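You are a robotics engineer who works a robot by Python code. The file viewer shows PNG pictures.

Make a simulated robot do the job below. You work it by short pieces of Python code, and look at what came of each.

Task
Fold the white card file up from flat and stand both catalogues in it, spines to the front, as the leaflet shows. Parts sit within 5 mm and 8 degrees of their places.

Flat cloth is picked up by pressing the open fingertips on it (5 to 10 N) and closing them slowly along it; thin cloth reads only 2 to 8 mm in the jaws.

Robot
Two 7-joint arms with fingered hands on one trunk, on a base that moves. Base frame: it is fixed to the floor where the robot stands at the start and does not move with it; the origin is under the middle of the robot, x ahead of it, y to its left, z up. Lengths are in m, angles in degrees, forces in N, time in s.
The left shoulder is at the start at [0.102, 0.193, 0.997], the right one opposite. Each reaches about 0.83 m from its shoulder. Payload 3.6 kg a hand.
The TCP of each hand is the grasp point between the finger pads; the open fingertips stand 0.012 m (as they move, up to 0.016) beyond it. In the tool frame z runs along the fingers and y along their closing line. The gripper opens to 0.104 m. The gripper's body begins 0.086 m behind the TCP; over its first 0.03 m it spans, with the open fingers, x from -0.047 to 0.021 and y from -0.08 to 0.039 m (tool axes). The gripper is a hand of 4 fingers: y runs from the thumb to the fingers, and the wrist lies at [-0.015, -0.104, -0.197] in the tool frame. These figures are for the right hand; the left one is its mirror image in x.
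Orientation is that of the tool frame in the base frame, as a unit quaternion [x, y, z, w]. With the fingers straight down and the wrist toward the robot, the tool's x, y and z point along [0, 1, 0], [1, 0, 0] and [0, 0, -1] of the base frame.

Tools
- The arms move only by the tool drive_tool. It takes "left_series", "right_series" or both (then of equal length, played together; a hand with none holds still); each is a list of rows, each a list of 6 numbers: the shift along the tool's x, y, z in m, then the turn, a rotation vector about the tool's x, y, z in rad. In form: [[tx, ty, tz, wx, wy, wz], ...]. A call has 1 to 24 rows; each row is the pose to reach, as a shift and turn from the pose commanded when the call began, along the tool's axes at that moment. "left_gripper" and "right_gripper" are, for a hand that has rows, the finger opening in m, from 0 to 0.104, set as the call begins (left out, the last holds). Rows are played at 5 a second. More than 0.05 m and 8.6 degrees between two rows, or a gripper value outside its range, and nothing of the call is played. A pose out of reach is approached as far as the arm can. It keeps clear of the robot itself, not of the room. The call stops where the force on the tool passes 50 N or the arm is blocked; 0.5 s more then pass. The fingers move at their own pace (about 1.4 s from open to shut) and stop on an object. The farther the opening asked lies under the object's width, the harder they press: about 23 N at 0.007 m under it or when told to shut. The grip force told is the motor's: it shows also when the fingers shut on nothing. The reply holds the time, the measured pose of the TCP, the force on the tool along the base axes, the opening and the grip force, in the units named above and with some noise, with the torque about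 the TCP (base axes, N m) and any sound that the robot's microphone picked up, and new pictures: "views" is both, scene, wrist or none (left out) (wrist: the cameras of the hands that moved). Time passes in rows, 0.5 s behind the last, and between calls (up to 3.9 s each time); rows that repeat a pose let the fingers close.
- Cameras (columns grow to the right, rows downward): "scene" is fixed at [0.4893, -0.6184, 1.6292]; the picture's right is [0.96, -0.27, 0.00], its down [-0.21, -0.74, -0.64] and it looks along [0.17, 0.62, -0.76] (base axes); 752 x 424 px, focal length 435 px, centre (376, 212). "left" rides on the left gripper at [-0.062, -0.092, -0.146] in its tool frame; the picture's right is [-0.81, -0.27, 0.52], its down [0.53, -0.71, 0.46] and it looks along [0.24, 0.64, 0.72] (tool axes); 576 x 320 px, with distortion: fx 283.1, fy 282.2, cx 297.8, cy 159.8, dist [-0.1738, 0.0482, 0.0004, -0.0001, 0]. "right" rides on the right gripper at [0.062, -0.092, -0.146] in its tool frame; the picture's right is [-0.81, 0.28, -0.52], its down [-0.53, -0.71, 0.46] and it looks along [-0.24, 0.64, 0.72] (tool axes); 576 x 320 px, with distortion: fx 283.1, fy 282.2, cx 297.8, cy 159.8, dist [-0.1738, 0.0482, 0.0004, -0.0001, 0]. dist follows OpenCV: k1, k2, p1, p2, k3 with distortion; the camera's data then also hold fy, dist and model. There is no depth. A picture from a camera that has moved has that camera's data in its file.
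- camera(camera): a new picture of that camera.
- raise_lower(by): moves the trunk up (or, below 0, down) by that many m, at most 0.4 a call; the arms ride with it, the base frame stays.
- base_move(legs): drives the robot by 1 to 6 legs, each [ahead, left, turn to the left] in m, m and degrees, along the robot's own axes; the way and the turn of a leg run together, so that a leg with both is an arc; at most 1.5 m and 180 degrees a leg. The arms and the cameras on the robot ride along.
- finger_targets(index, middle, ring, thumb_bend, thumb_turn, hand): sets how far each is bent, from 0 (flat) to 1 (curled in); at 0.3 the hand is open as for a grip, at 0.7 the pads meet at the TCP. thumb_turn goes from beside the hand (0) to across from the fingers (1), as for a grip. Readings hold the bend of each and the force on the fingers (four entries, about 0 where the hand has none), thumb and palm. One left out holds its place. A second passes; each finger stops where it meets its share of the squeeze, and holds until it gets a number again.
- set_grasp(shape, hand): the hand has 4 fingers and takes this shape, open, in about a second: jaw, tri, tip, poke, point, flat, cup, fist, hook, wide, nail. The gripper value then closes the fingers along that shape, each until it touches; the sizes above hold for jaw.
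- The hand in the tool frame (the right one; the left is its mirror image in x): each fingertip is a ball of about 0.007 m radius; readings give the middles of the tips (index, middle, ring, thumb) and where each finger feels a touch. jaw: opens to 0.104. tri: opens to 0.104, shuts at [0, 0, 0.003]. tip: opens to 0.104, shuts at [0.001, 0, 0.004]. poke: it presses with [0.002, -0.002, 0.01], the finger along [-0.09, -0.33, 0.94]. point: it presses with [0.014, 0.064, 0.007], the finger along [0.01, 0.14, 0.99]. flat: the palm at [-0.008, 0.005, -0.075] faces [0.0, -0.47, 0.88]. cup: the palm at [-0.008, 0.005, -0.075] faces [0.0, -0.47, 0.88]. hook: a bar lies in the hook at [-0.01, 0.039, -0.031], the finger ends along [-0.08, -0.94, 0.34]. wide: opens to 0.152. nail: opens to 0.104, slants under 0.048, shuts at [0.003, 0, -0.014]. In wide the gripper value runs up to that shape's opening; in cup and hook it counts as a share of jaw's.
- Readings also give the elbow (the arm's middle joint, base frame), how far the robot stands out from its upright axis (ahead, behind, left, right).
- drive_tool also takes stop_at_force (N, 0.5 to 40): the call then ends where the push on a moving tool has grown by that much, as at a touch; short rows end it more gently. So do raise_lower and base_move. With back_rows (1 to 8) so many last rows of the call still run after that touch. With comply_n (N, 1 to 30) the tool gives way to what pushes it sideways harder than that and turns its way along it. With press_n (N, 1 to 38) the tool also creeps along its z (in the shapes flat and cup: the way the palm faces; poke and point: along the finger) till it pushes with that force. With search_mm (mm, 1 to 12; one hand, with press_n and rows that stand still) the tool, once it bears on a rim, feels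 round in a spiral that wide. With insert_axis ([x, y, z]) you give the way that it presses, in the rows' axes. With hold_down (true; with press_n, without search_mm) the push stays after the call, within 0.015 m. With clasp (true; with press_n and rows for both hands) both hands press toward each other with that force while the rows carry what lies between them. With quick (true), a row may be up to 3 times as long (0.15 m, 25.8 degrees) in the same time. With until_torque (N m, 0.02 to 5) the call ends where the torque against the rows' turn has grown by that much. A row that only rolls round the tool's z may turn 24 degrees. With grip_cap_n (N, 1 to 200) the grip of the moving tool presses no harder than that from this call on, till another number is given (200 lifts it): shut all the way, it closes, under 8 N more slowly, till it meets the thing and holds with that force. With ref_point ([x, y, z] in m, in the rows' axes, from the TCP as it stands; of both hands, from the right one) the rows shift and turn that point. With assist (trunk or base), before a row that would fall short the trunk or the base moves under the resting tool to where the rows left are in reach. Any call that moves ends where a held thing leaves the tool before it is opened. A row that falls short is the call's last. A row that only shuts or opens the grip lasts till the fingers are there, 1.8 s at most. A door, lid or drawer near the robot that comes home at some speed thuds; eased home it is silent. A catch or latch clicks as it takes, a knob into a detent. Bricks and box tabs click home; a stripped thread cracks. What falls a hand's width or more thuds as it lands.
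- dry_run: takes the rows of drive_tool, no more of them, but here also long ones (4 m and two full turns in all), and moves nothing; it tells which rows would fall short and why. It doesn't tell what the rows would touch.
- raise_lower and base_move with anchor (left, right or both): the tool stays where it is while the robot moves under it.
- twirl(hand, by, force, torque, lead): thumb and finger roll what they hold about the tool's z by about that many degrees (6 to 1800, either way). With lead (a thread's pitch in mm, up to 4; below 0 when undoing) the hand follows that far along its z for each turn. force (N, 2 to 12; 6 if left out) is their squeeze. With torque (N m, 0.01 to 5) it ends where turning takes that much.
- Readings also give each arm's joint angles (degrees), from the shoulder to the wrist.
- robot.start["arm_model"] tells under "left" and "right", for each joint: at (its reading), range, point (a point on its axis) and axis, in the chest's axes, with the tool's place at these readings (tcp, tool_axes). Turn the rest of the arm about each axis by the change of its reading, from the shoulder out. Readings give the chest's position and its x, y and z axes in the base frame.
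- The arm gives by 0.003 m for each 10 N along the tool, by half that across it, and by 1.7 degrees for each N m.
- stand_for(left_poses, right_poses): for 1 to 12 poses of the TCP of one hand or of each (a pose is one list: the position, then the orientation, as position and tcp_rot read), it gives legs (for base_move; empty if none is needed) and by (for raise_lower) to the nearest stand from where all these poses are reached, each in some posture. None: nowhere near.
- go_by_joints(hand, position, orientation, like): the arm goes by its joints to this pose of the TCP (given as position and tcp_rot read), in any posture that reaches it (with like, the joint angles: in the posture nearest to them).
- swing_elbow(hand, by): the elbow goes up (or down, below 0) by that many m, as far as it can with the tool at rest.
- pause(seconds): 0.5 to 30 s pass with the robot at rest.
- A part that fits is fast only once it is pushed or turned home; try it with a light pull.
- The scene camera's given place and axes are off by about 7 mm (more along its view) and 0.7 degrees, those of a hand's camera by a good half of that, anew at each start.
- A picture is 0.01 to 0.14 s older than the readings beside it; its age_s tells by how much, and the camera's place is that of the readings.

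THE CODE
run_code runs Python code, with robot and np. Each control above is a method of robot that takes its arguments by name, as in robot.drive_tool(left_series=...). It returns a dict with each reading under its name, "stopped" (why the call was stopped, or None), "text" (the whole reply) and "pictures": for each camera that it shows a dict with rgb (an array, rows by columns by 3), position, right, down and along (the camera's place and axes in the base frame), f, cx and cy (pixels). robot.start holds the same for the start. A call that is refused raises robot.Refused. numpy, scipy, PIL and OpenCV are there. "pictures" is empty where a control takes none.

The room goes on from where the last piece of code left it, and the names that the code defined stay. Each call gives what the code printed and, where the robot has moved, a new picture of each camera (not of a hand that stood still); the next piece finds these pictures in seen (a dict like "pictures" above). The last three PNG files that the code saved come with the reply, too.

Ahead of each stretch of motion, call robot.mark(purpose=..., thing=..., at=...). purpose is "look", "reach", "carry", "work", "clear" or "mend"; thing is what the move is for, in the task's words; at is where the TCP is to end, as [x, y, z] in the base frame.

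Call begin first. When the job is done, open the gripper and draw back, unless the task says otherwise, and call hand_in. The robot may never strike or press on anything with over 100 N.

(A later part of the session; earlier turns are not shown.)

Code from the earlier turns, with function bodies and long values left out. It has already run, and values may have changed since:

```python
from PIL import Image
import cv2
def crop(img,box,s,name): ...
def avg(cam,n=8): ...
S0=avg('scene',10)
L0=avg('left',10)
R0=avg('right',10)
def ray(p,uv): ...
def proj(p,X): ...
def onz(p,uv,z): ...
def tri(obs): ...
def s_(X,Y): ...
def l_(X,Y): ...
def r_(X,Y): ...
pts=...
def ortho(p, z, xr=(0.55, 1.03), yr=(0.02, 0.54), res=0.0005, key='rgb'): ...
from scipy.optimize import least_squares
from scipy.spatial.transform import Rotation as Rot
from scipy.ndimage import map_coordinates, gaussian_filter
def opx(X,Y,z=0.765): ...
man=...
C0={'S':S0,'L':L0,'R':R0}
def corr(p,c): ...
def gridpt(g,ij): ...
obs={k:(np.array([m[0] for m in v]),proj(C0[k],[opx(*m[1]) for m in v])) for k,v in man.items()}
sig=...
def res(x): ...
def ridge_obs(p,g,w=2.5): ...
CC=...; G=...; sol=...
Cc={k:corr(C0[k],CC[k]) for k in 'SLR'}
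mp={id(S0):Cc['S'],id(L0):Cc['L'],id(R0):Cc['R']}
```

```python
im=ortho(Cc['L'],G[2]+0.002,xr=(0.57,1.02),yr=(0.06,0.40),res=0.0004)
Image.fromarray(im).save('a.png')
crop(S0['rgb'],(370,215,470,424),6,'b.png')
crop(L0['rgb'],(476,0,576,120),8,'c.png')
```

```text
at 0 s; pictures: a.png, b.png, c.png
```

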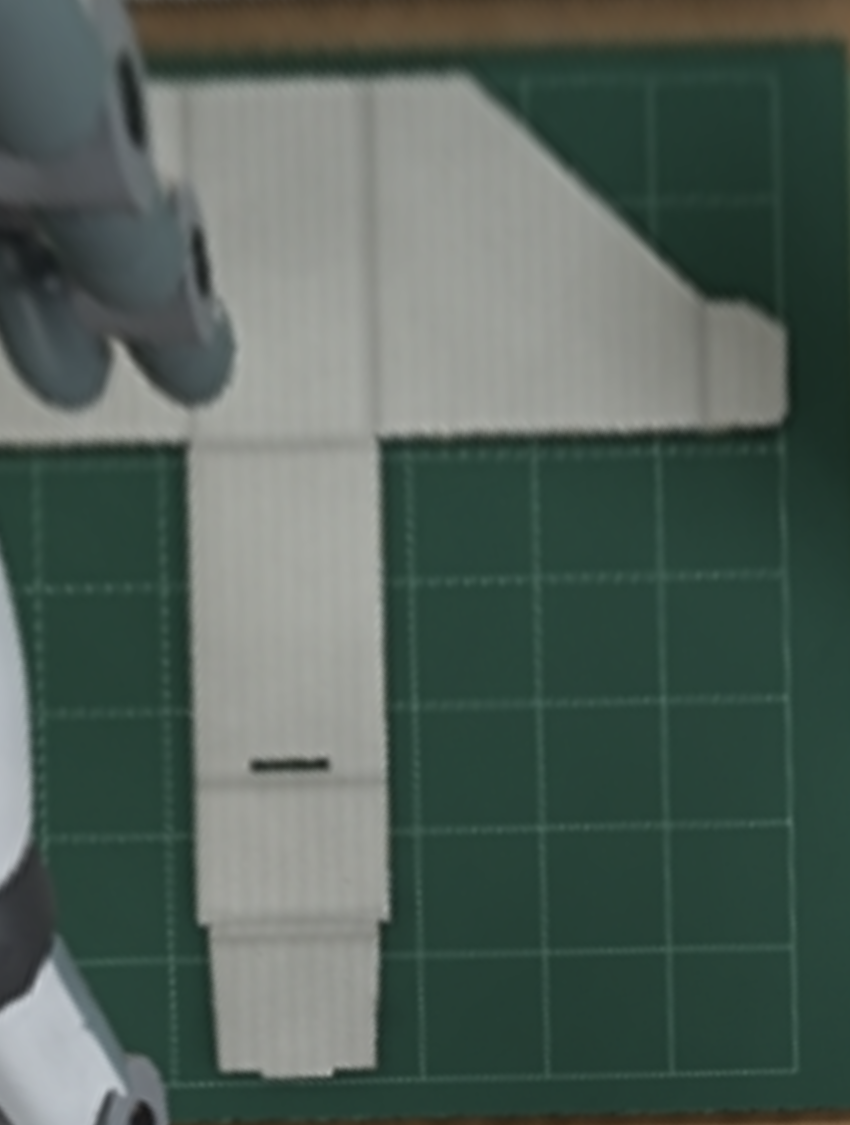

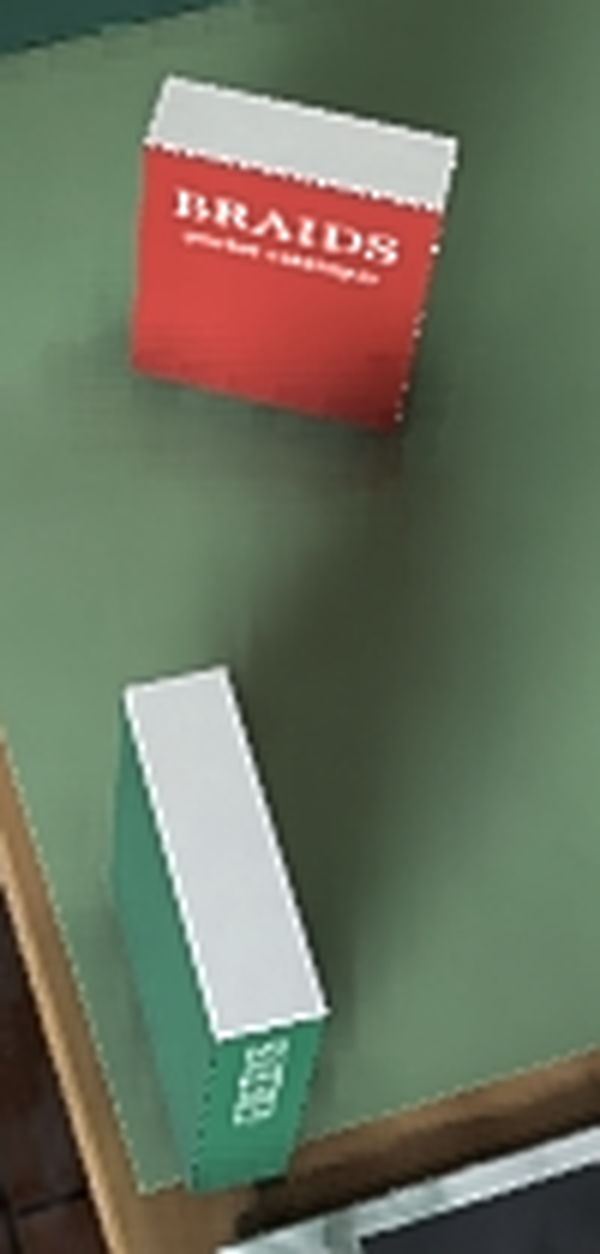

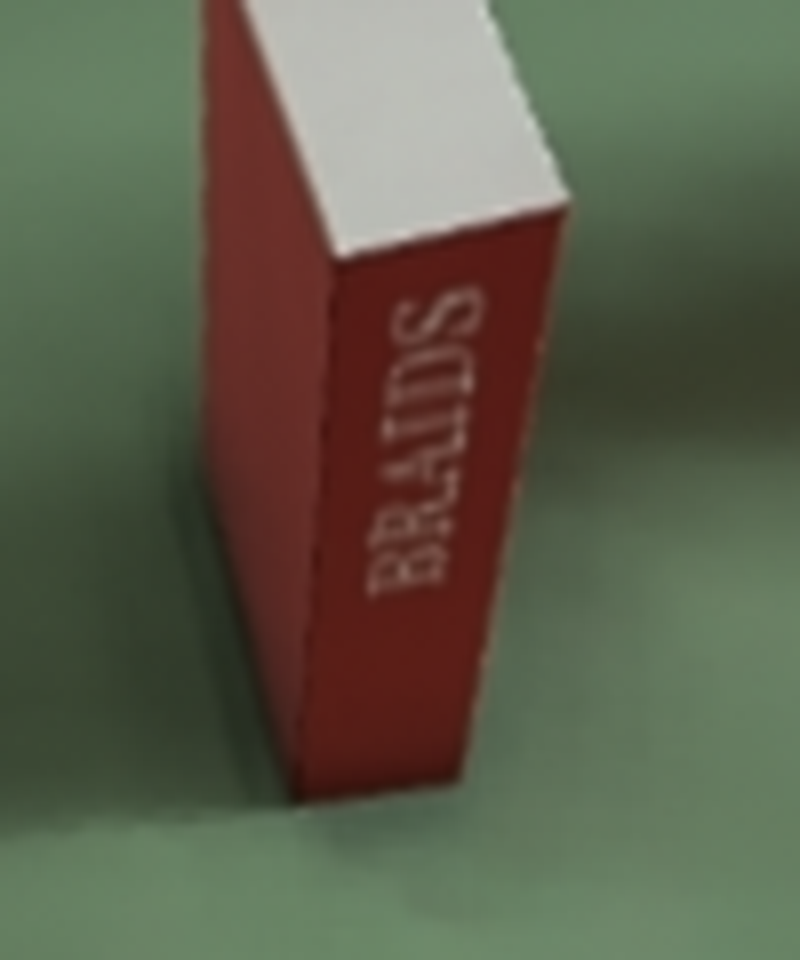

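```python
def sb(X,Y): return np.array([370+X/6,215+Y/6])
def lb(X,Y): return np.array([476+X/8,Y/8])
S,L,R=Cc['S'],Cc['L'],Cc['R']
for k,o in {'red spine top L':[(S,sb(168,75)),(L,lb(338,260)),(R,r_(1105,248))],
 'red spine top R':[(S,sb(146,143)),(L,lb(572,204)),(R,r_(1147,310))],
 'red fore top L':[(S,sb(458,140)),(R,r_(1276,222))],
 'red fore top R':[(S,sb(443,210)),(R,r_(1316,277))],
 'red spine bot R':[(S,sb(131,370)),(L,lb(462,783)),(R,r_(993,521))],
 'red spine bot L':[(L,lb(297,805)),(R,r_(957,465))],
 'red fore bot R':[(S,sb(398,436)),(R,r_(1150,470))]}.items():
    X,e=tri(o); print(k,np.round(X,4),e)
print('green bottom',onz(S,[sb(193,1192),sb(287,1172),sb(112,880)],0.7625))
for z in (0.91,0.915,0.92): print(z,np.round(onz(S,[sb(124,689),sb(226,665),sb(329,1013),sb(221,1040)],z),4))
print('leaflet bottom',onz(S,[[430+428/6,10+1112/6],[430+66/6,10+570/6]],0.761))
print(tri([(S,np.array([430+412/6,10+70/6])),(L,np.array([145+45/5,300/5]))]))
print('table corner',onz(S,[s_(25,178)],0.761))
def quat(Rm): return Rot.from_matrix(Rm).as_quat()
R_DOWN=np.array([[0,1,0],[1,0,0],[0,0,-1]],float)
def Rz(a): return Rot.from_euler('z',a,degrees=True).as_matrix()
def Ry(a): return Rot.from_euler('y',a,degrees=True).as_matrix()
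def Rx(a): return Rot.from_euler('x',a,degrees=True).as_matrix()
def pose(p,Rm): return [float(v) for v in p]+[float(v) for v in quat(Rm)]
r=robot.stand_for(left_poses=[pose([0.98,0.29,0.77],R_DOWN),pose([0.75,0.29,0.77],R_DOWN),pose([0.6,0.29,0.77],R_DOWN),pose([0.85,0.45,0.8],R_DOWN)],right_poses=[pose([0.98,0.29,0.77],R_DOWN),pose([0.75,0.29,0.77],R_DOWN),pose([0.6,0.29,0.77],R_DOWN),pose([0.85,0.12,0.8],R_DOWN)])
print(r)
```

```text
red spine top L [ 0.6932 -0.0846  0.9072] [array([-0.2,  0.3]), array([-0.2, -0.3]), array([-0.1, -0.3])]
red spine top R [ 0.6767 -0.1108  0.9074] [array([-0.3,  0.1]), array([-0.8,  0.2]), array([0.5, 0.1])]
red fore top L [ 0.7823 -0.1383  0.9085] [array([ 0. , -0.2]), array([0. , 0.2])]
red fore top R [ 0.7666 -0.1646  0.908 ] [array([ 0. , -0.1]), array([0. , 0.1])]
red spine bot R [ 0.6769 -0.1116  0.7615] [array([ 0.1, -0.1]), array([ 0. , -0.2]), array([-0.2,  0.3])]
red spine bot L [ 0.6923 -0.0841  0.7634] [array([-0. , -0.1]), array([-0.1,  0.1])]
red fore bot R [ 0.7668 -0.1667  0.7607] [array([-0. ,  0.1]), array([-0. , -0.1])]
green bottom [[ 0.60823121 -0.40590697  0.7625    ]
 [ 0.63871248 -0.40810938  0.7625    ]
 [ 0.61197523 -0.3036159   0.7625    ]]
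0.91 [[ 0.6116 -0.3035  0.91  ]
 [ 0.6431 -0.3042  0.91  ]
 [ 0.6385 -0.4086  0.91  ]
 [ 0.6078 -0.4076  0.91  ]]
0.915 [[ 0.6107 -0.3057  0.915 ]
 [ 0.6421 -0.3064  0.915 ]
 [ 0.6375 -0.4101  0.915 ]
 [ 0.607  -0.4091  0.915 ]]
0.92 [[ 0.6099 -0.3079  0.92  ]
 [ 0.641  -0.3086  0.92  ]
 [ 0.6365 -0.4116  0.92  ]
 [ 0.6062 -0.4106  0.92  ]]
leaflet bottom [[1.03926706 0.0569274  0.761     ]
 [1.02669913 0.48215063 0.761     ]]
(array([1.17197058, 0.4803832 , 1.02612859]), [array([0. , 0.2]), array([-0.2, -0. ])])
table corner [[0.56334836 0.55310188 0.761     ]]
{'stopped': None, 'text': 'legs: [[0.375, 0.225, 0.0]]\nby: 0.2', 'legs': [[0.375, 0.225, 0.0]], 'by': 0.2, 'pictures': {}}
at 0 s; pictures: scene
```

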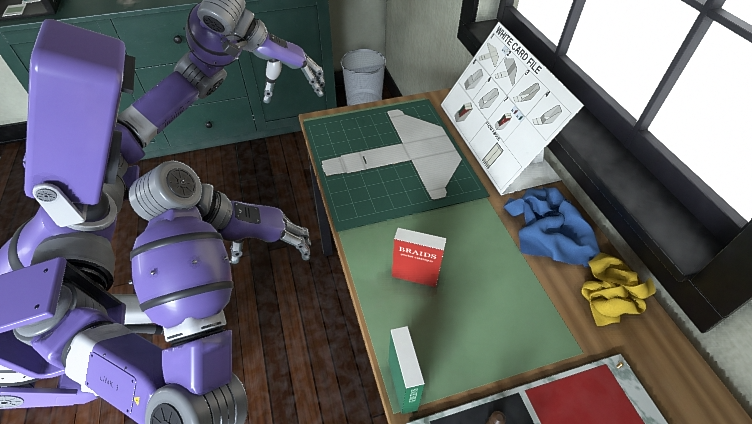

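```python
AM=robot.start['arm_model']
def fk(h,q):
    m=AM[h]; Rm=np.eye(3); t=np.zeros(3); pts=[]
    for a0,a,pt,ax in zip(m['at'],q,m['point'],m['axis']):
        ax=np.array(ax)/np.linalg.norm(ax); pt=np.array(pt)
        pts.append(Rm@pt+t)
        Q=Rot.from_rotvec(ax*np.radians(a-a0)).as_matrix()
        t=t+Rm@(pt-Q@pt); Rm=Rm@Q
    T=np.array(m['tool_axes']).T; U,_,Vt=np.linalg.svd(T)
    return Rm@np.array(m['tcp'])+t, Rm@U@Vt, np.array(pts)
def ik(h,p,Rm,chest,q0=None,wq=0.002):
    cp,cA=chest; pc=cA.T@(np.array(p)-cp); Rc=cA.T@Rm
    rg=np.array(AM[h]['range']); q0=np.clip(np.array(AM[h]['at'] if q0 is None else q0,float),rg[:,0]+.1,rg[:,1]-.1)
    def f(q):
        a,b,_=fk(h,q); return np.r_[(a-pc)*1000,Rot.from_matrix(b@Rc.T).as_rotvec()*200,(q-q0)*wq]
    s=least_squares(f,q0,bounds=(rg[:,0],rg[:,1]),max_nfev=60)
    return s.x,np.linalg.norm(s.fun[:6]),(cA@fk(h,s.x)[2].T).T+cp
def chest_of(r): return np.array(r['chest position']),np.array(r['chest axes']).T
ch0=chest_of(robot.start)
for bx,by in ((0.25,0.25),):
  ch=(ch0[0]+[bx,by,0],ch0[1])
  for h in('left','right'):
    for p in ([0.98,0.29,0.77],[0.8,0.29,0.9],[0.7,0.29,0.78],[0.6,0.29,0.77]):
        q,e,pp=ik(h,p,R_DOWN,ch); print(h,p,np.round(q),round(e,1),np.round(pp[3],2))
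for ps in ([[0.97,0.29,0.77],[0.8,0.29,0.9]],):
    r=robot.stand_for(left_poses=[pose(p,R_DOWN) for p in ps],right_poses=[pose([0.66,0.25,0.79],Rz(20)@R_DOWN)]); print(r['text'])
    r=robot.stand_for(right_poses=[pose(p,R_DOWN) for p in ps],left_poses=[pose([0.66,0.32,0.79],Rz(-20)@R_DOWN)]); print(r['text'])
print(onz(S,[[200,150],[330,112],[363,104],[328,255]],0))
```

```text
left [0.98, 0.29, 0.77] [119.  15. -79.  63.  50. -69.  51.] 0.0 [0.66 0.5  0.95]
left [0.8, 0.29, 0.9] [ 122.   28.  -64.  112.   56. -105.   71.] 0.0 [0.64 0.56 0.98]
left [0.7, 0.29, 0.78] [ 103.   31.  -70.  136.   40. -111.   85.] 0.0 [0.61 0.58 0.89]
left [0.6, 0.29, 0.77] [ 156.   13. -117.  144.   67.  -81.  133.] 29.1 [0.63 0.49 1.13]
right [0.98, 0.29, 0.77] [ 117.    0.  -72.   51. -138.   72. -130.] 0.0 [0.66 0.08 0.95]
right [0.8, 0.29, 0.9] [ 130.   16.  -74.  103. -122.  102. -101.] 0.0 [ 0.66 -0.    1.01]
right [0.7, 0.29, 0.78] [ 121.   17.  -88.  126. -132.  104.  -78.] 0.0 [ 0.66 -0.01  0.96]
right [0.6, 0.29, 0.77] [ 133.    7. -100.  140. -122.  105.  -49.] 0.0 [0.67 0.05 1.02]
legs: [[0.3, 0.0, 0.0]]
by: 0.0
legs: [[0.3, 0.375, 0.0]]
by: 0.0
[[0.04131874 1.40371804 0.        ]
 [0.81061272 1.55384832 0.        ]
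 [1.02524707 1.58001192 0.        ]
 [0.59029372 0.51959748 0.        ]]
at 0 s; pictures: scene
```

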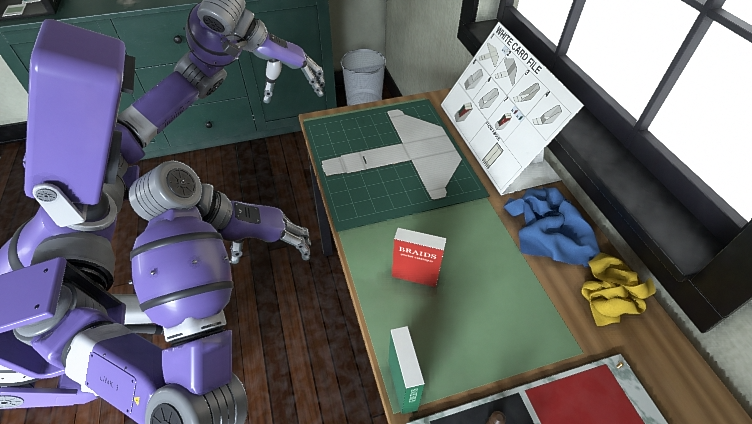

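```python
def show(r,hs=('left','right')):
    print('t',r.get('time_s'),'stopped',r['stopped'],[ (k,r[k]) for k in r if 'sound' in k])
    for h in hs:
        if h+'_position' in r:
            print(h,r[h+'_position'],'F',r[h+'_ft_force'],'gap',r[h+'_finger_gap'],'grip',r[h+'_gripper_force'],'ff',r.get(h+'_finger forces'),'q',r[h+'_joint angles'],'elb',r[h+'_elbow'])
robot.mark(purpose='reach',thing='white card file',at=[0.75,0.28,0.80])
r=robot.raise_lower(by=0.12,anchor='both'); print(r['text'])
```

```text
time_s: 2.4
left_position: [0.5396, 0.2182, 1.063]
left_tcp_rot: [0.707, 0.707, -0.001, 0.0]
left_ft_force: [0.1, 0.6, -0.3]
left_ft_torque: [-0.02, 0.0, -0.02]
left_finger_gap: 0.1036
left_gripper_force: 0.0
left_shape: jaw
left_bend: [0.3, 0.3, 0.3, 0.3, 0.97]
left_finger forces: [0.0, 0.1, 0.1, 0.0, 0.0, 0.0]
left_fingertips: [[-0.0058, 0.0583, 0.0031], [0.011, 0.0587, 0.0031], [0.0278, 0.0599, 0.0002], [-0.0006, -0.0591, 0.0017]]
left_joint angles: [113.8, 51.8, -49.4, 111.1, 66.1, -101.0, 47.2]
left_elbow: [0.291, 0.4238, 1.1004]
right_position: [0.4341, -0.1527, 1.0073]
right_tcp_rot: [0.707, 0.707, -0.001, -0.001]
right_ft_force: [0.3, -1.1, -0.1]
right_ft_torque: [0.03, -0.04, 0.03]
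right_finger_gap: 0.1035
right_gripper_force: 0.0
right_shape: jaw
right_bend: [0.3, 0.3, 0.3, 0.3, 0.97]
right_finger forces: [0.0, 0.1, 0.0, 0.0, 0.0, 0.0]
right_fingertips: [[0.0058, 0.0578, 0.0041], [-0.0111, 0.0597, 0.0036], [-0.0283, 0.0587, 0.0003], [0.0001, -0.0593, 0.0022]]
right_joint angles: [117.0, 55.2, -60.8, 138.3, -110.5, 102.0, -105.0]
right_elbow: [0.2767, -0.4346, 1.106]
trunk travel left (down, up): [-0.345, 0.191]
robot x, y, heading: [0.0015, -0.0009, 0.2]
stands out: [0.616, 0.275, 0.502, 0.505]
chest position: [0.0623, 0.0001, 1.1204]
chest axes: [[0.8473, 0.0, -0.531], [0.0, 1.0, 0.0], [0.531, 0.0, 0.8473]]
at 2 s; pictures: scene
```

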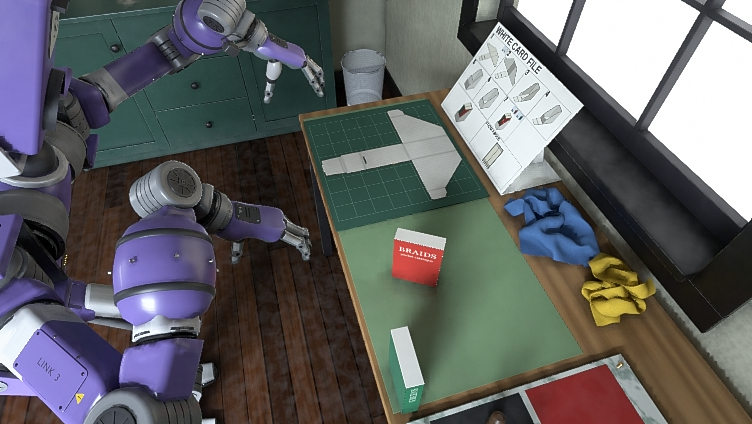

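```python
S1=corr(avg('scene',4),CC['S'])
im=np.clip((S1['rgb']/255.)**0.6*255,0,255).astype(np.uint8)
crop(im,(60,200,400,424),4,'a.png')
for z in(0.05,0.1,0.2,0.3): print(z,np.round(onz(S1,[[215,368],[216,420],[133,300],[160,325]],z),3))
print(np.round(onz(S1,[[323,255],[333,254]],0),3))
ch1=chest_of(r)
for bx,by in ((0.22,0.2),(0.25,0.15)):
  ch=(ch1[0]+[bx,by,0],ch1[1])
  for h in('left','right'):
    for p in ([0.98,0.29,0.77],[0.8,0.29,0.9],[0.7,0.29,0.78],[0.6,0.29,0.77]):
        q,e,pp=ik(h,p,R_DOWN,ch,r[h+'_joint angles']); print(h,p,np.round(q),round(e,1),np.round(pp[3],2))
```

```text
0.05 [[ 0.09   0.103  0.05 ]
 [ 0.087 -0.08   0.05 ]
 [-0.22   0.476  0.05 ]
 [-0.11   0.332  0.05 ]]
0.1 [[ 0.103  0.08   0.1  ]
 [ 0.1   -0.098  0.1  ]
 [-0.198  0.441  0.1  ]
 [-0.091  0.302  0.1  ]]
0.2 [[ 0.128  0.034  0.2  ]
 [ 0.126 -0.132  0.2  ]
 [-0.153  0.372  0.2  ]
 [-0.053  0.242  0.2  ]]
0.3 [[ 0.154 -0.012  0.3  ]
 [ 0.151 -0.166  0.3  ]
 [-0.108  0.302  0.3  ]
 [-0.015  0.182  0.3  ]]
[[ 0.568  0.526 -0.   ]
 [ 0.613  0.519  0.   ]]
left [0.98, 0.29, 0.77] [102.  -0. -53.  22.  35. -49.  23.] 0.0 [0.6  0.37 1.02]
left [0.8, 0.29, 0.9] [102.  35. -66. 107.  43. -89.  62.] 0.0 [0.56 0.55 1.03]
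left [0.7, 0.29, 0.78] [ 82.  41. -72. 123.  24. -88.  74.] 0.0 [0.5  0.58 0.95]
left [0.6, 0.29, 0.77] [ 74.  44. -77. 141.  14. -97.  83.] 0.0 [0.47 0.59 0.93]
right [0.98, 0.29, 0.77] [ 107.  -18.  -90.   11. -126.   40. -134.] 37.5 [0.58 0.13 1.03]
right [0.8, 0.29, 0.9] [ 113.    7.  -81.   86. -135.   89. -103.] 0.0 [0.61 0.   1.07]
right [0.7, 0.29, 0.78] [  98.    9.  -90.  103. -151.   93.  -88.] 0.0 [ 0.59 -0.01  0.98]
right [0.6, 0.29, 0.77] [  98.    7. -100.  118. -152.  104.  -72.] 0.0 [ 0.58 -0.    0.98]
left [0.98, 0.29, 0.77] [ 95.  18. -59.  52.  37. -57.  32.] 0.0 [0.61 0.41 0.98]
left [0.8, 0.29, 0.9] [100.  46. -65. 116.  46. -87.  62.] 0.0 [0.55 0.55 1.03]
left [0.7, 0.29, 0.78] [ 77.  52. -69. 132.  24. -84.  73.] 0.0 [0.49 0.57 0.97]
left [0.6, 0.29, 0.77] [ 116.   50. -126.  144.   20.  -81.  110.] 17.9 [0.55 0.57 1.07]
right [0.98, 0.29, 0.77] [ 106.  -23.  -91.   12. -129.   43. -128.] 34.6 [0.59 0.11 1.03]
right [0.8, 0.29, 0.9] [ 114.   -1.  -83.   84. -136.   92.  -98.] 0.0 [ 0.64 -0.01  1.07]
right [0.7, 0.29, 0.78] [ 100.   -0.  -94.   99. -149.   95.  -82.] 0.0 [ 0.62 -0.01  0.99]
right [0.6, 0.29, 0.77] [ 103.   -5. -105.  112. -145.  104.  -62.] 0.0 [0.62 0.01 1.  ]
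at 2 s; pictures: a.png
```

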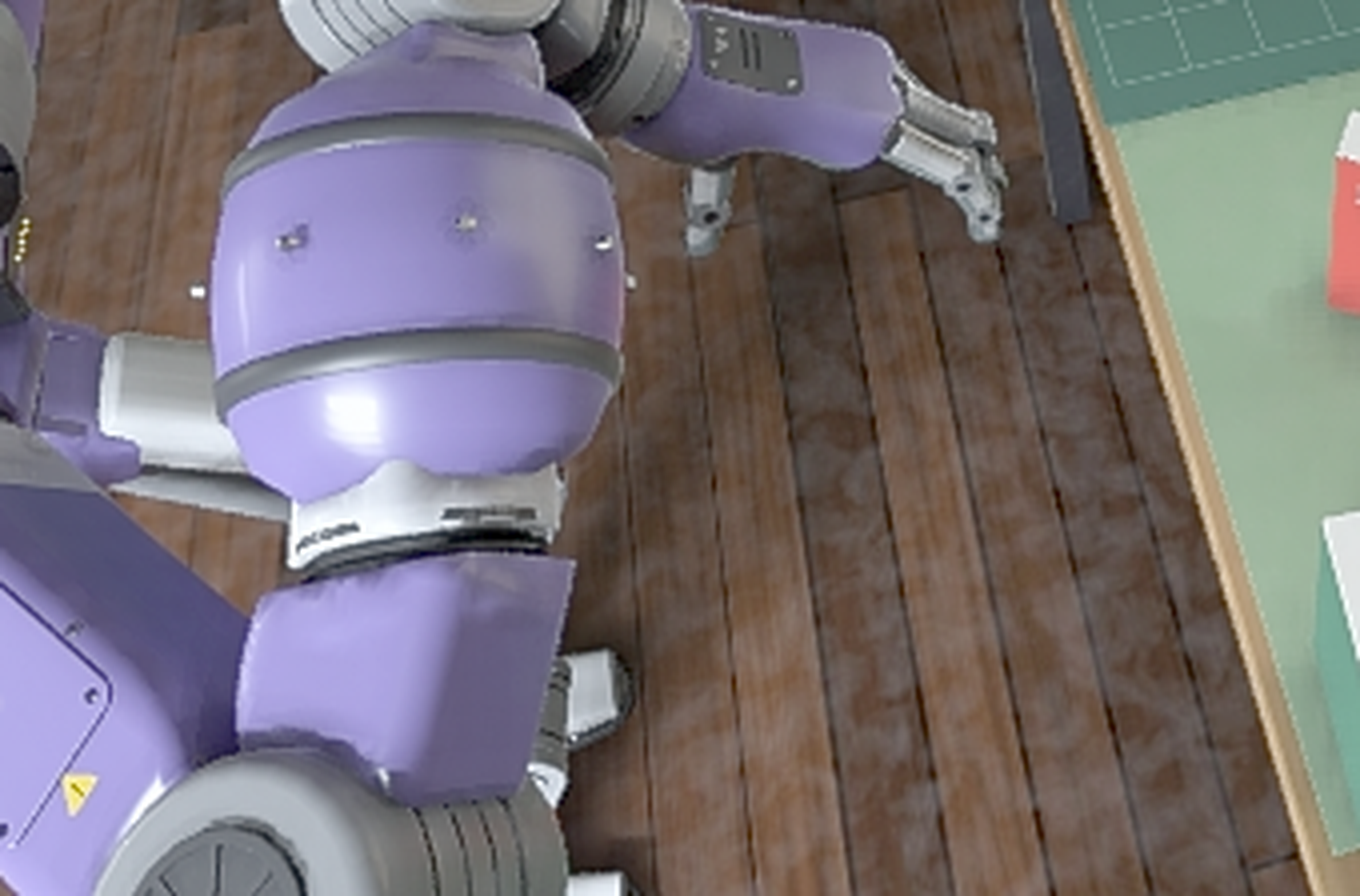

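```python
robot.mark(purpose='reach',thing='white card file',at=[0.82,0.48,1.063])
r=robot.base_move(legs=[[0.28,0.26,0]]); show(r); print(r['robot x, y, heading'],r['chest position'],r['stands out'])
r=robot.set_grasp(shape='nail',hand='left'); print({k:v for k,v in r.items() if k.startswith('left')})
```

```text
t 5.6 stopped None []
left [0.8168, 0.4794, 1.0636] F [0.8, -0.5, 0.7] gap 0.1036 grip 0.0 ff [0.0, 0.0, 0.0, 0.0, 0.1, 0.0] q [113.8, 51.8, -49.3, 111.1, 66.1, -101.0, 47.2] elb [0.5678, 0.6855, 1.0985]
right [0.7111, 0.1087, 1.0088] F [-0.4, -0.1, 0.0] gap 0.1035 grip 0.0 ff [0.0, 0.1, 0.1, 0.0, 0.0, 0.0] q [117.0, 55.2, -60.7, 138.4, -110.5, 102.0, -105.0] elb [0.5593, -0.1761, 1.1049]
[0.2797, 0.2617, -0.1] [0.3397, 0.2609, 1.1196] [0.616, 0.275, 0.502, 0.505]
{'left_position': [0.8167, 0.4793, 1.0639], 'left_tcp_rot': [0.707, 0.707, -0.001, 0.0], 'left_ft_force': [0.3, 0.6, -0.3], 'left_ft_torque': [0.01, -0.01, -0.05], 'left_finger_gap': 0.1036, 'left_gripper_force': 0.0, 'left_shape': 'nail', 'left_bend': [0.31, 0.9, 0.93, 0.3, 0.97], 'left_finger forces': [0.1, 0.2, 0.1, 0.0, 0.0, 0.0], 'left_fingertips': [[-0.0013, 0.0583, 0.0028], [0.0086, -0.0036, -0.0423], [0.025, -0.0072, -0.0531], [-0.0006, -0.0591, 0.0017]], 'left_joint angles': [113.8, 51.8, -49.3, 111.1, 66.1, -101.0, 47.2], 'left_elbow': [0.569, 0.6865, 1.0979]}
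at 6 s; pictures: scene, right, left
```

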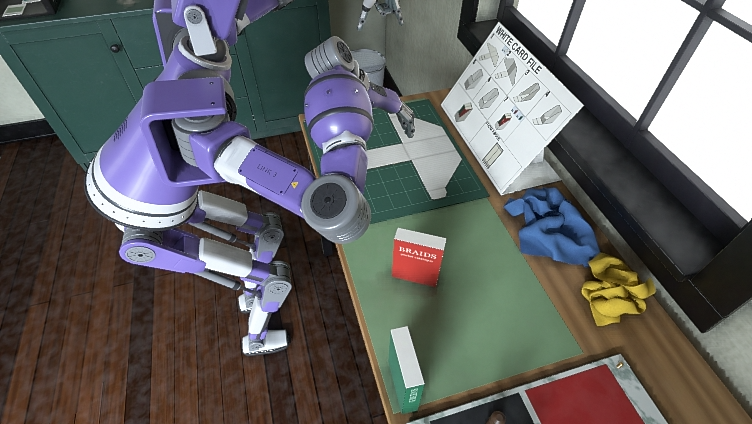

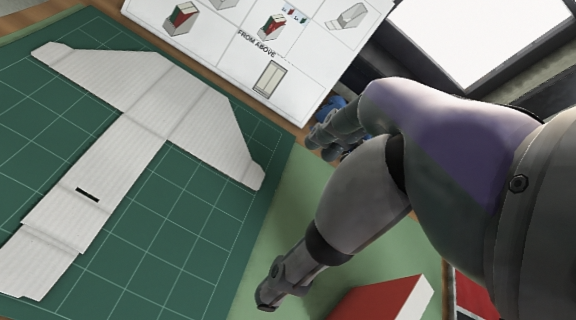

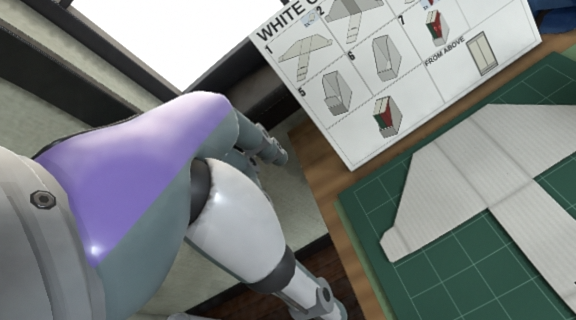

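```python
L1=avg('left',8); R1=avg('right',8)
views=[('S',S0),('L',L0),('R',R0),('L',L1),('R',R1)]
def fit_cam(p,g=None,c0=None,its=2,sg=np.array([.002,.002,.002,.005,.005,.005])):
    g=G if g is None else g; c=np.zeros(6)
    for it in range(its):
        o=ridge_obs(corr(p,c),g,w=4 if it==0 else 2.5)
        if len(o)<15: return p,c,0
        f=lambda c:np.r_[((proj(corr(p,c),gridpt(g,o[:,:2]))-o[:,2:4])*o[:,4:]).sum(1)/0.5,c/sg]
        c=least_squares(f,c,loss='soft_l1').x
    return corr(p,c),c,len(o)
OB=[]
for k,p in views:
    q,c,n=fit_cam(corr(p,CC[k]),its=3); print(k,np.round(c,4),n); OB.append(ridge_obs(q,G))
sgv=np.array([.0007,.0007,.0007,.002,.002,.002])
def res3(x):
    g=x[:4];cc={k:x[4+6*n:10+6*n] for n,k in enumerate('SLR')};out=[cc[k]/sig[k] for k in 'SLR']
    for n,((k,p),o) in enumerate(zip(views,OB)):
        d=x[22+6*n:28+6*n]
        out+=[((proj(corr(p,cc[k]+d),gridpt(g,o[:,:2]))-o[:,2:4])*o[:,4:]).sum(1)/0.5,d/sgv]
    return np.concatenate(out)
sol=least_squares(res3,np.r_[G,CC['S'],CC['L'],CC['R'],np.zeros(30)],loss='soft_l1')
G=sol.x[:4]; CC={k:sol.x[4+6*n:10+6*n] for n,k in enumerate('SLR')}
print(G,np.sqrt(np.diag(np.linalg.inv(sol.jac.T@sol.jac)))[:4]); print({k:np.round(v,4) for k,v in CC.items()}); print(np.round(sol.x[22:].reshape(5,6),4))
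V=[corr(p,CC[k]+sol.x[22+6*n:28+6*n]) for n,(k,p) in enumerate(views)]
a=ortho(V[3],G[2]+0.002,xr=(0.57,1.02),yr=(0.06,0.51),res=0.0004);b=ortho(V[4],G[2]+0.002,xr=(0.57,1.02),yr=(0.06,0.51),res=0.0004)
Image.fromarray(a).save('a.png');Image.fromarray(b).save('b.png')
crop(L1['rgb'],(240,0,550,180),4.5,'c.png')
```

```text
S [ 0.0004 -0.0001 -0.0001 -0.0001 -0.0003  0.    ] 475
L [-0.0003 -0.0004  0.0001 -0.0008  0.0006  0.0002] 394
R [-0.0005  0.0002 -0.0001  0.0003  0.0009  0.0004] 277
L [-0.0003 -0.0002  0.0002 -0.002   0.0011 -0.0001] 239
R [-0.0008 -0.0006  0.0003 -0.0017  0.0008 -0.0005] 467
[0.59131742 0.08077299 0.76424909 0.02187466] [0.00337208 0.00265905 0.00335718 0.00211905]
{'S': array([ 0.0037, -0.0007, -0.0078,  0.0021,  0.0005, -0.0061]), 'L': array([-0.0005, -0.0025,  0.0025, -0.0016,  0.0029,  0.0051]), 'R': array([-0.0035,  0.0043, -0.005 , -0.0022,  0.0003, -0.0036])}
[[ 0.0001 -0.     -0.0001  0.0002  0.     -0.0004]
 [-0.0001 -0.0002 -0.      0.0004  0.0001  0.0004]
 [ 0.0001  0.0003 -0.0003  0.0006  0.      0.    ]
 [ 0.      0.      0.0001 -0.0007  0.0003  0.0001]
 [-0.0002 -0.0001  0.0002 -0.001   0.     -0.0005]]
at 6 s; pictures: a.png, b.png, c.png
```

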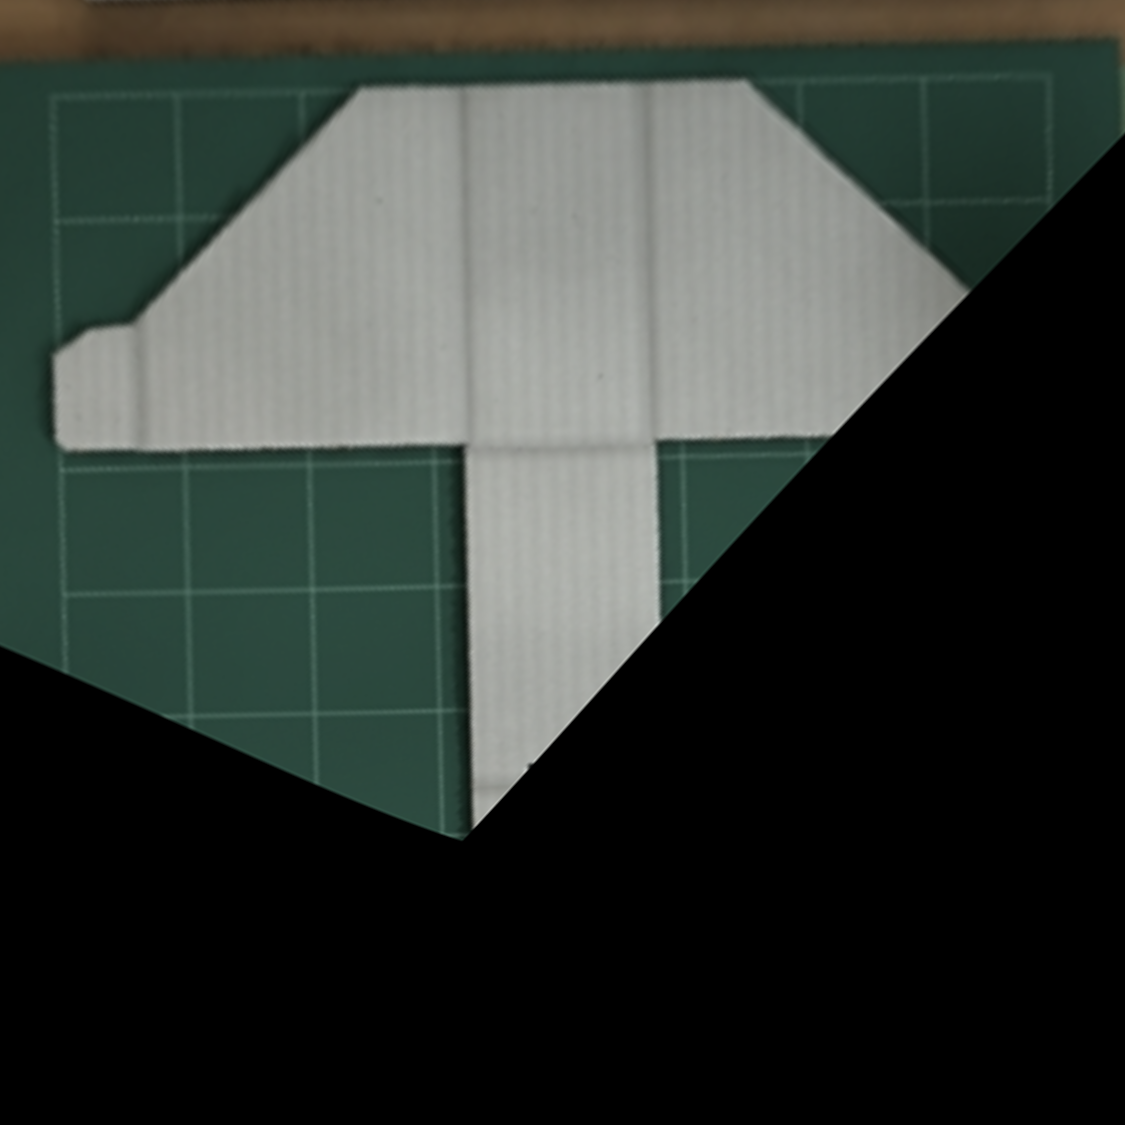

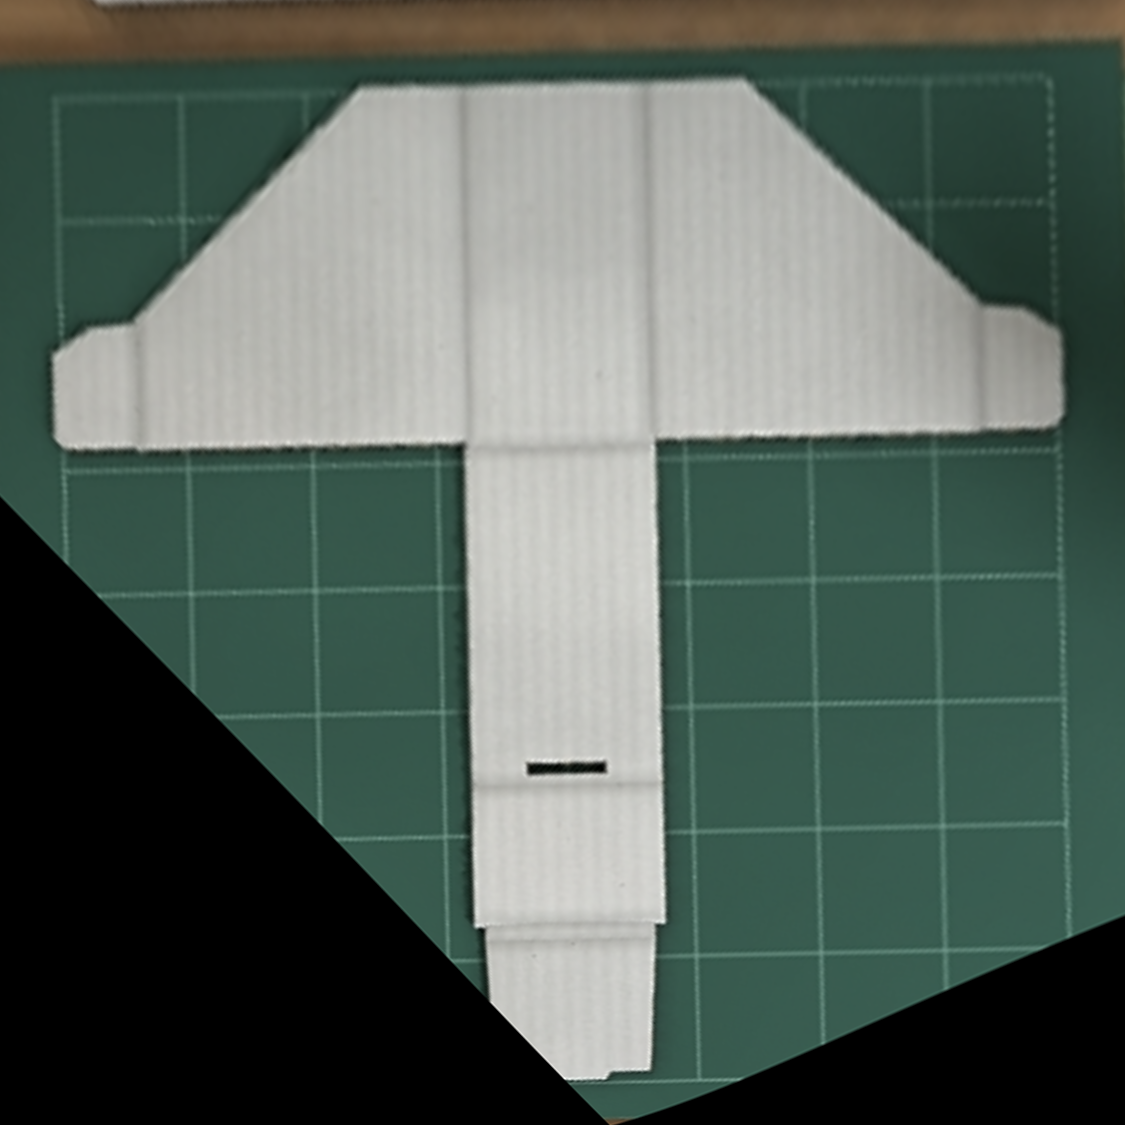

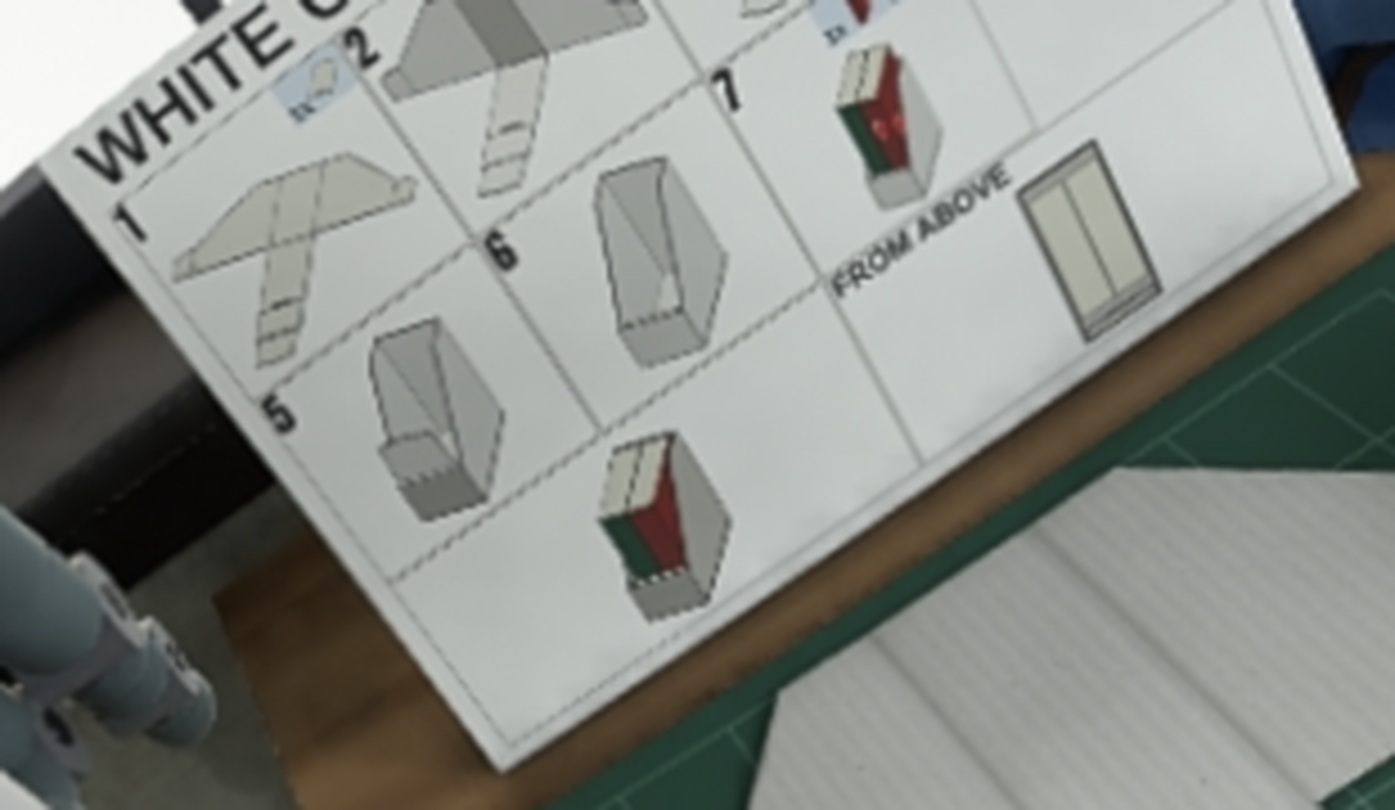

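```python
from scipy.spatial.transform import Slerp
from scipy.interpolate import PchipInterpolator
ST={}; cmd={}
def upd(r):
    for k,v in r.items():
        if k not in('pictures','text'): ST[k]=v
    return r
def meas(h): return np.array(ST[h+'_position']),Rot.from_quat(ST[h+'_tcp_rot']).as_matrix()
def sync(h): cmd[h]=meas(h)
def tips(h):
    p,Rm=meas(h); return p+np.array(ST[h+'_fingertips'])@Rm.T
def path(h,wps,v=0.035,w=6.5,n=None,start=None,ease=True):
    """smooth path from the commanded pose through the way points; v m and w deg a row"""
    P=[start or cmd[h]]+list(wps); ps=np.array([p for p,_ in P],float); R0=P[0][1]
    rs=Rot.from_matrix(np.array([Rm for _,Rm in P]))
    d=np.maximum(np.linalg.norm(np.diff(ps,axis=0),axis=1)/v,np.degrees((rs[:-1].inv()*rs[1:]).magnitude())/w)+1e-6
    s=np.r_[0,np.cumsum(d)]; N=n or max(1,int(np.ceil(s[-1]*(1.15 if ease else 1))))
    u=np.arange(1,N+1)/N
    if ease: u=0.7*u+0.3*(1-np.cos(np.pi*u))/2
    t=np.clip(u*s[-1],0,s[-1]); pp=PchipInterpolator(s,ps)(t); rr=Slerp(s,rs)(t).as_matrix()
    return list(zip(pp,rr))
def rows(h,poses):
    p0,R0=cmd[h]; return [[float(x) for x in np.r_[R0.T@(p-p0),Rot.from_matrix(R0.T@Rm).as_rotvec()]] for p,Rm in poses]
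def drive(left=None,right=None,lg=None,rg=None,quiet=False,**kw):
    n=max(len(left or []),len(right or [])); H={}
    for h,ps in(('left',left),('right',right)):
        if ps: H[h]=list(ps)+[ps[-1]]*(n-len(ps))
    for i in range(0,n,24):
        a=dict(kw)
        for h,ps in H.items(): a[h+'_series']=rows(h,ps[i:i+24])
        if lg is not None and i==0: a['left_gripper']=lg
        if rg is not None and i==0: a['right_gripper']=rg
        r=upd(robot.drive_tool(**a))
        for h,ps in H.items():
            if r['stopped'] or 'press_n' in kw or 'comply_n' in kw: sync(h)
            else: cmd[h]=ps[min(i+24,n)-1]
        if r['stopped']: break
    if not quiet:
        show(r,list(H))
        for h in H:
            p,Rm=meas(h); print('  err mm',np.round((p-H[h][-1][0])*1000,1),'deg',round(np.degrees(Rot.from_matrix(Rm@H[h][-1][1].T).magnitude()),1))
        ex=[l for l in r['text'].split('\n') if not l.startswith(('left_','right_','time_s','trunk travel','robot x','stands out','chest'))]
        if ex: print(ex)
    return r
def dry(left=None,right=None):
    n=max(len(left or []),len(right or [])); a={}
    for h,ps in(('left',left),('right',right)):
        if ps:
            ps=list(ps)+[ps[-1]]*(n-len(ps)); idx=np.unique(np.round(np.linspace(0,n-1,min(n,24))).astype(int))
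            a[h+'_series']=rows(h,[ps[i] for i in idx])
    print(robot.dry_run(**a)['text'])
def ori(yaw,tilt=0,roll=0):
    # tilt>0: finger side down, fingers pointing back toward the wrist
    return Rz(yaw)@Ry(tilt)@Rx(roll)@R_DOWN
CARD=dict(o=np.array([0.8412,0.2856,G[2]]),yaw=1.2)
def cw(X,Y,Z): return CARD['o']+Rz(CARD['yaw'])@np.array([X,Y,Z],float)
def wc(p): return (np.array(p)-CARD['o'])@Rz(CARD['yaw'])
def at(pt,Rm,off): return (np.array(pt)-Rm@np.array(off),Rm)
robot.mark(purpose='reach',thing='white card file, floor',at=[0.70,0.19,0.79])
r=upd(robot.set_grasp(shape='flat',hand='right')); print(r['right_fingertips'],r['right_bend'])
sync('left');sync('right')
cmd['left']=(cmd['left'][0],R_DOWN);cmd['right']=(cmd['right'][0],R_DOWN)
print(ori(0,10))
```

```text
[[0.0106, 0.0918, -0.0193], [-0.0104, 0.1044, -0.0186], [-0.0318, 0.0951, -0.0214], [0.0475, 0.0508, -0.0444]] [0.03, 0.02, 0.02, 0.34, 0.2]
[[ 0.          0.98480775 -0.17364818]
 [ 1.          0.          0.        ]
 [ 0.         -0.17364818 -0.98480775]]
at 7 s; pictures: scene, right
```

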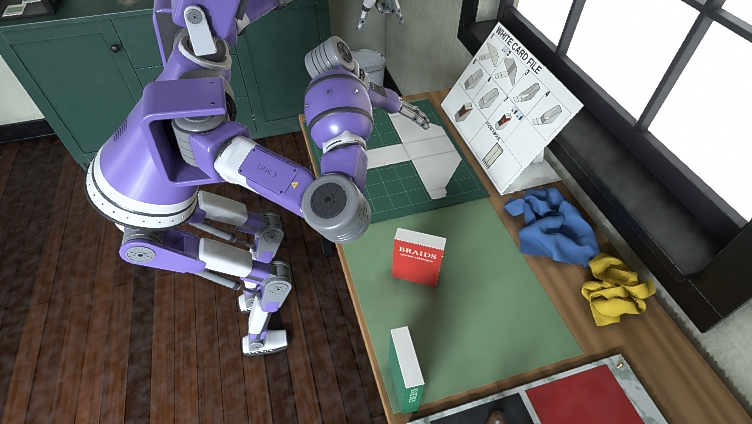

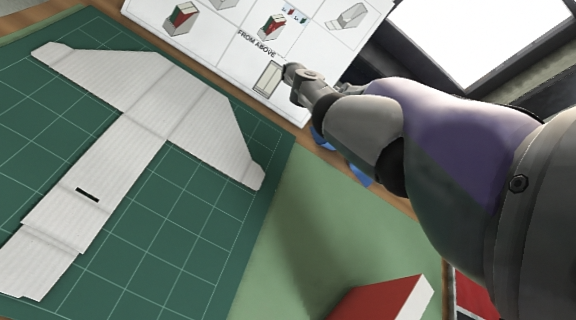

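```python
MIDR=np.array([-0.0104,0.1044,-0.0186])
Rr=ori(55,10)
holdR=at(cw(-0.09,0.008,0.009+0.02),Rr,MIDR)
Rl=ori(-10,10)
IDX_N=np.array([-0.002,0.024,-0.012])
preL=at(cw(0.153,0.012,0.045),Rl,IDX_N)
def chk(h,poses,step=3):
    q=ST[h+'_joint angles']
    for i,(p,Rm) in enumerate(poses):
        q,e,pp=ik(h,p,Rm,chest_of(ST),q)
        if i%step==0 or i==len(poses)-1 or e>1: print(h,i,np.round(p,3),np.round(q),round(e,1),'elb',np.round(pp[3],2),'wr',np.round(pp[5],2))
pr=path('right',[holdR],n=14); pl=path('left',[preL],n=14)
chk('right',pr);chk('left',pl); dry(pl,pr)
```

```text
right 0 [0.709 0.114 0.997] [ 115.   55.  -62.  139. -111.  100. -107.] 0.0 elb [ 0.56 -0.17  1.1 ] wr [0.61 0.09 1.2 ]
right 3 [0.703 0.135 0.954] [ 110.   55.  -65.  140. -116.   92. -115.] 0.0 elb [ 0.55 -0.17  1.08] wr [0.61 0.1  1.16]
right 6 [0.696 0.16  0.901] [ 104.   54.  -70.  138. -120.   83. -127.] 0.0 elb [ 0.56 -0.17  1.05] wr [0.62 0.11 1.11]
right 9 [0.689 0.185 0.848] [  99.   50.  -76.  133. -123.   75. -139.] 0.0 elb [ 0.56 -0.15  1.03] wr [0.64 0.12 1.06]
right 12 [0.683 0.205 0.805] [  96.   46.  -80.  128. -123.   69. -151.] 0.0 elb [ 0.57 -0.14  1.01] wr [0.65 0.14 1.02]
right 13 [0.682 0.211 0.793] [  95.   45.  -81.  126. -123.   68. -154.] 0.0 elb [ 0.57 -0.13  1.  ] wr [0.65 0.15 1.01]
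left 0 [0.825 0.47  1.05 ] [ 113.   50.  -51.  110.   65. -100.   47.] 0.0 elb [0.57 0.68 1.09] wr [0.72 0.49 1.25]
left 3 [0.856 0.435 0.997] [109.  44. -55. 104.  59. -94.  46.] 0.0 elb [0.59 0.65 1.07] wr [0.76 0.45 1.2 ]
left 6 [0.893 0.393 0.933] [105.  35. -60.  93.  54. -87.  44.] 0.0 elb [0.62 0.61 1.05] wr [0.81 0.41 1.14]
left 9 [0.93  0.351 0.869] [103.  25. -64.  77.  51. -79.  38.] 0.0 elb [0.64 0.56 1.03] wr [0.85 0.38 1.08]
left 12 [0.961 0.316 0.816] [103.  14. -67.  57.  50. -71.  31.] 0.0 elb [0.65 0.5  1.02] wr [0.89 0.34 1.03]
left 13 [0.969 0.307 0.802] [103.  10. -67.  50.  51. -68.  28.] 0.0 elb [0.65 0.48 1.02] wr [0.9  0.33 1.01]
every row is in reach
left fingertips at the last pose, as now bent (base frame): [[1.025, 0.298, 0.79], [0.974, 0.315, 0.849], [0.976, 0.331, 0.857], [0.91, 0.317, 0.81]]
right fingertips at the last pose, as now bent (base frame): [[0.726, 0.294, 0.796], [0.751, 0.291, 0.793], [0.764, 0.273, 0.798], [0.676, 0.286, 0.829]]
at 7 s; pictures: scene
```

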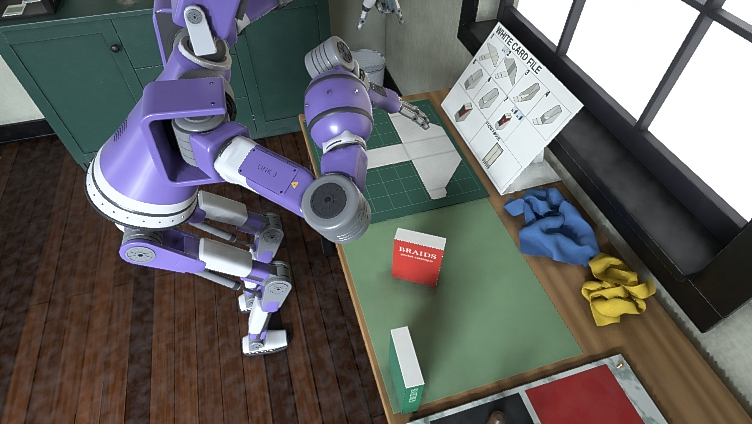

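```python
robot.mark(purpose='reach',thing='white card file: floor and far edge of the back',at=[float(v) for v in preL[0]])
r=drive(pl,pr,lg=0.04)
print(ST['left_fingertips'],ST['left_bend']); print(np.round(wc(tips('left')),4)); print(np.round(wc(tips('right')),4))
```

```text
t 10.8 stopped None []
left [0.968, 0.3061, 0.8022] F [-0.3, -0.5, 0.2] gap 0.0412 grip 0.0 ff [0.0, 0.1, 0.0, 0.1, 0.0, 0.0] q [101.9, 10.0, -65.6, 50.9, 49.3, -68.4, 27.8] elb [0.6551, 0.4768, 1.0153]
right [0.6834, 0.2101, 0.7915] F [-0.5, -0.7, -0.4] gap 0.0959 grip 0.1 ff [0.1, 0.0, 0.0, 0.0, 0.0, 0.0] q [94.4, 45.0, -81.2, 125.9, -123.8, 67.7, -153.7] elb [0.573, -0.1317, 1.0039]
  err mm [-0.9 -1.1  0.6] deg 0.3
  err mm [ 1.7 -0.7 -1.6] deg 0.3
["left joints allow a turn about the tool's z of: [40.0, -50.0]", "right joints allow a turn about the tool's z of: [330.0, -10.0]"]
[[-0.0011, 0.0265, -0.0139], [0.0083, -0.0044, -0.0468], [0.0255, -0.0067, -0.0546], [-0.0008, -0.0277, -0.0151]] [0.64, 0.93, 0.95, 0.42, 1.0]
[[0.1549 0.0111 0.0471]
 [0.1324 0.0251 0.0848]
 [0.1349 0.0421 0.093 ]
 [0.1028 0.0218 0.0576]]
[[-0.1105  0.0151  0.0352]
 [-0.088   0.0086  0.0289]
 [-0.0729 -0.0108  0.0345]
 [-0.155   0.0027  0.0633]]
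at 11 s; pictures: scene, right, left
```

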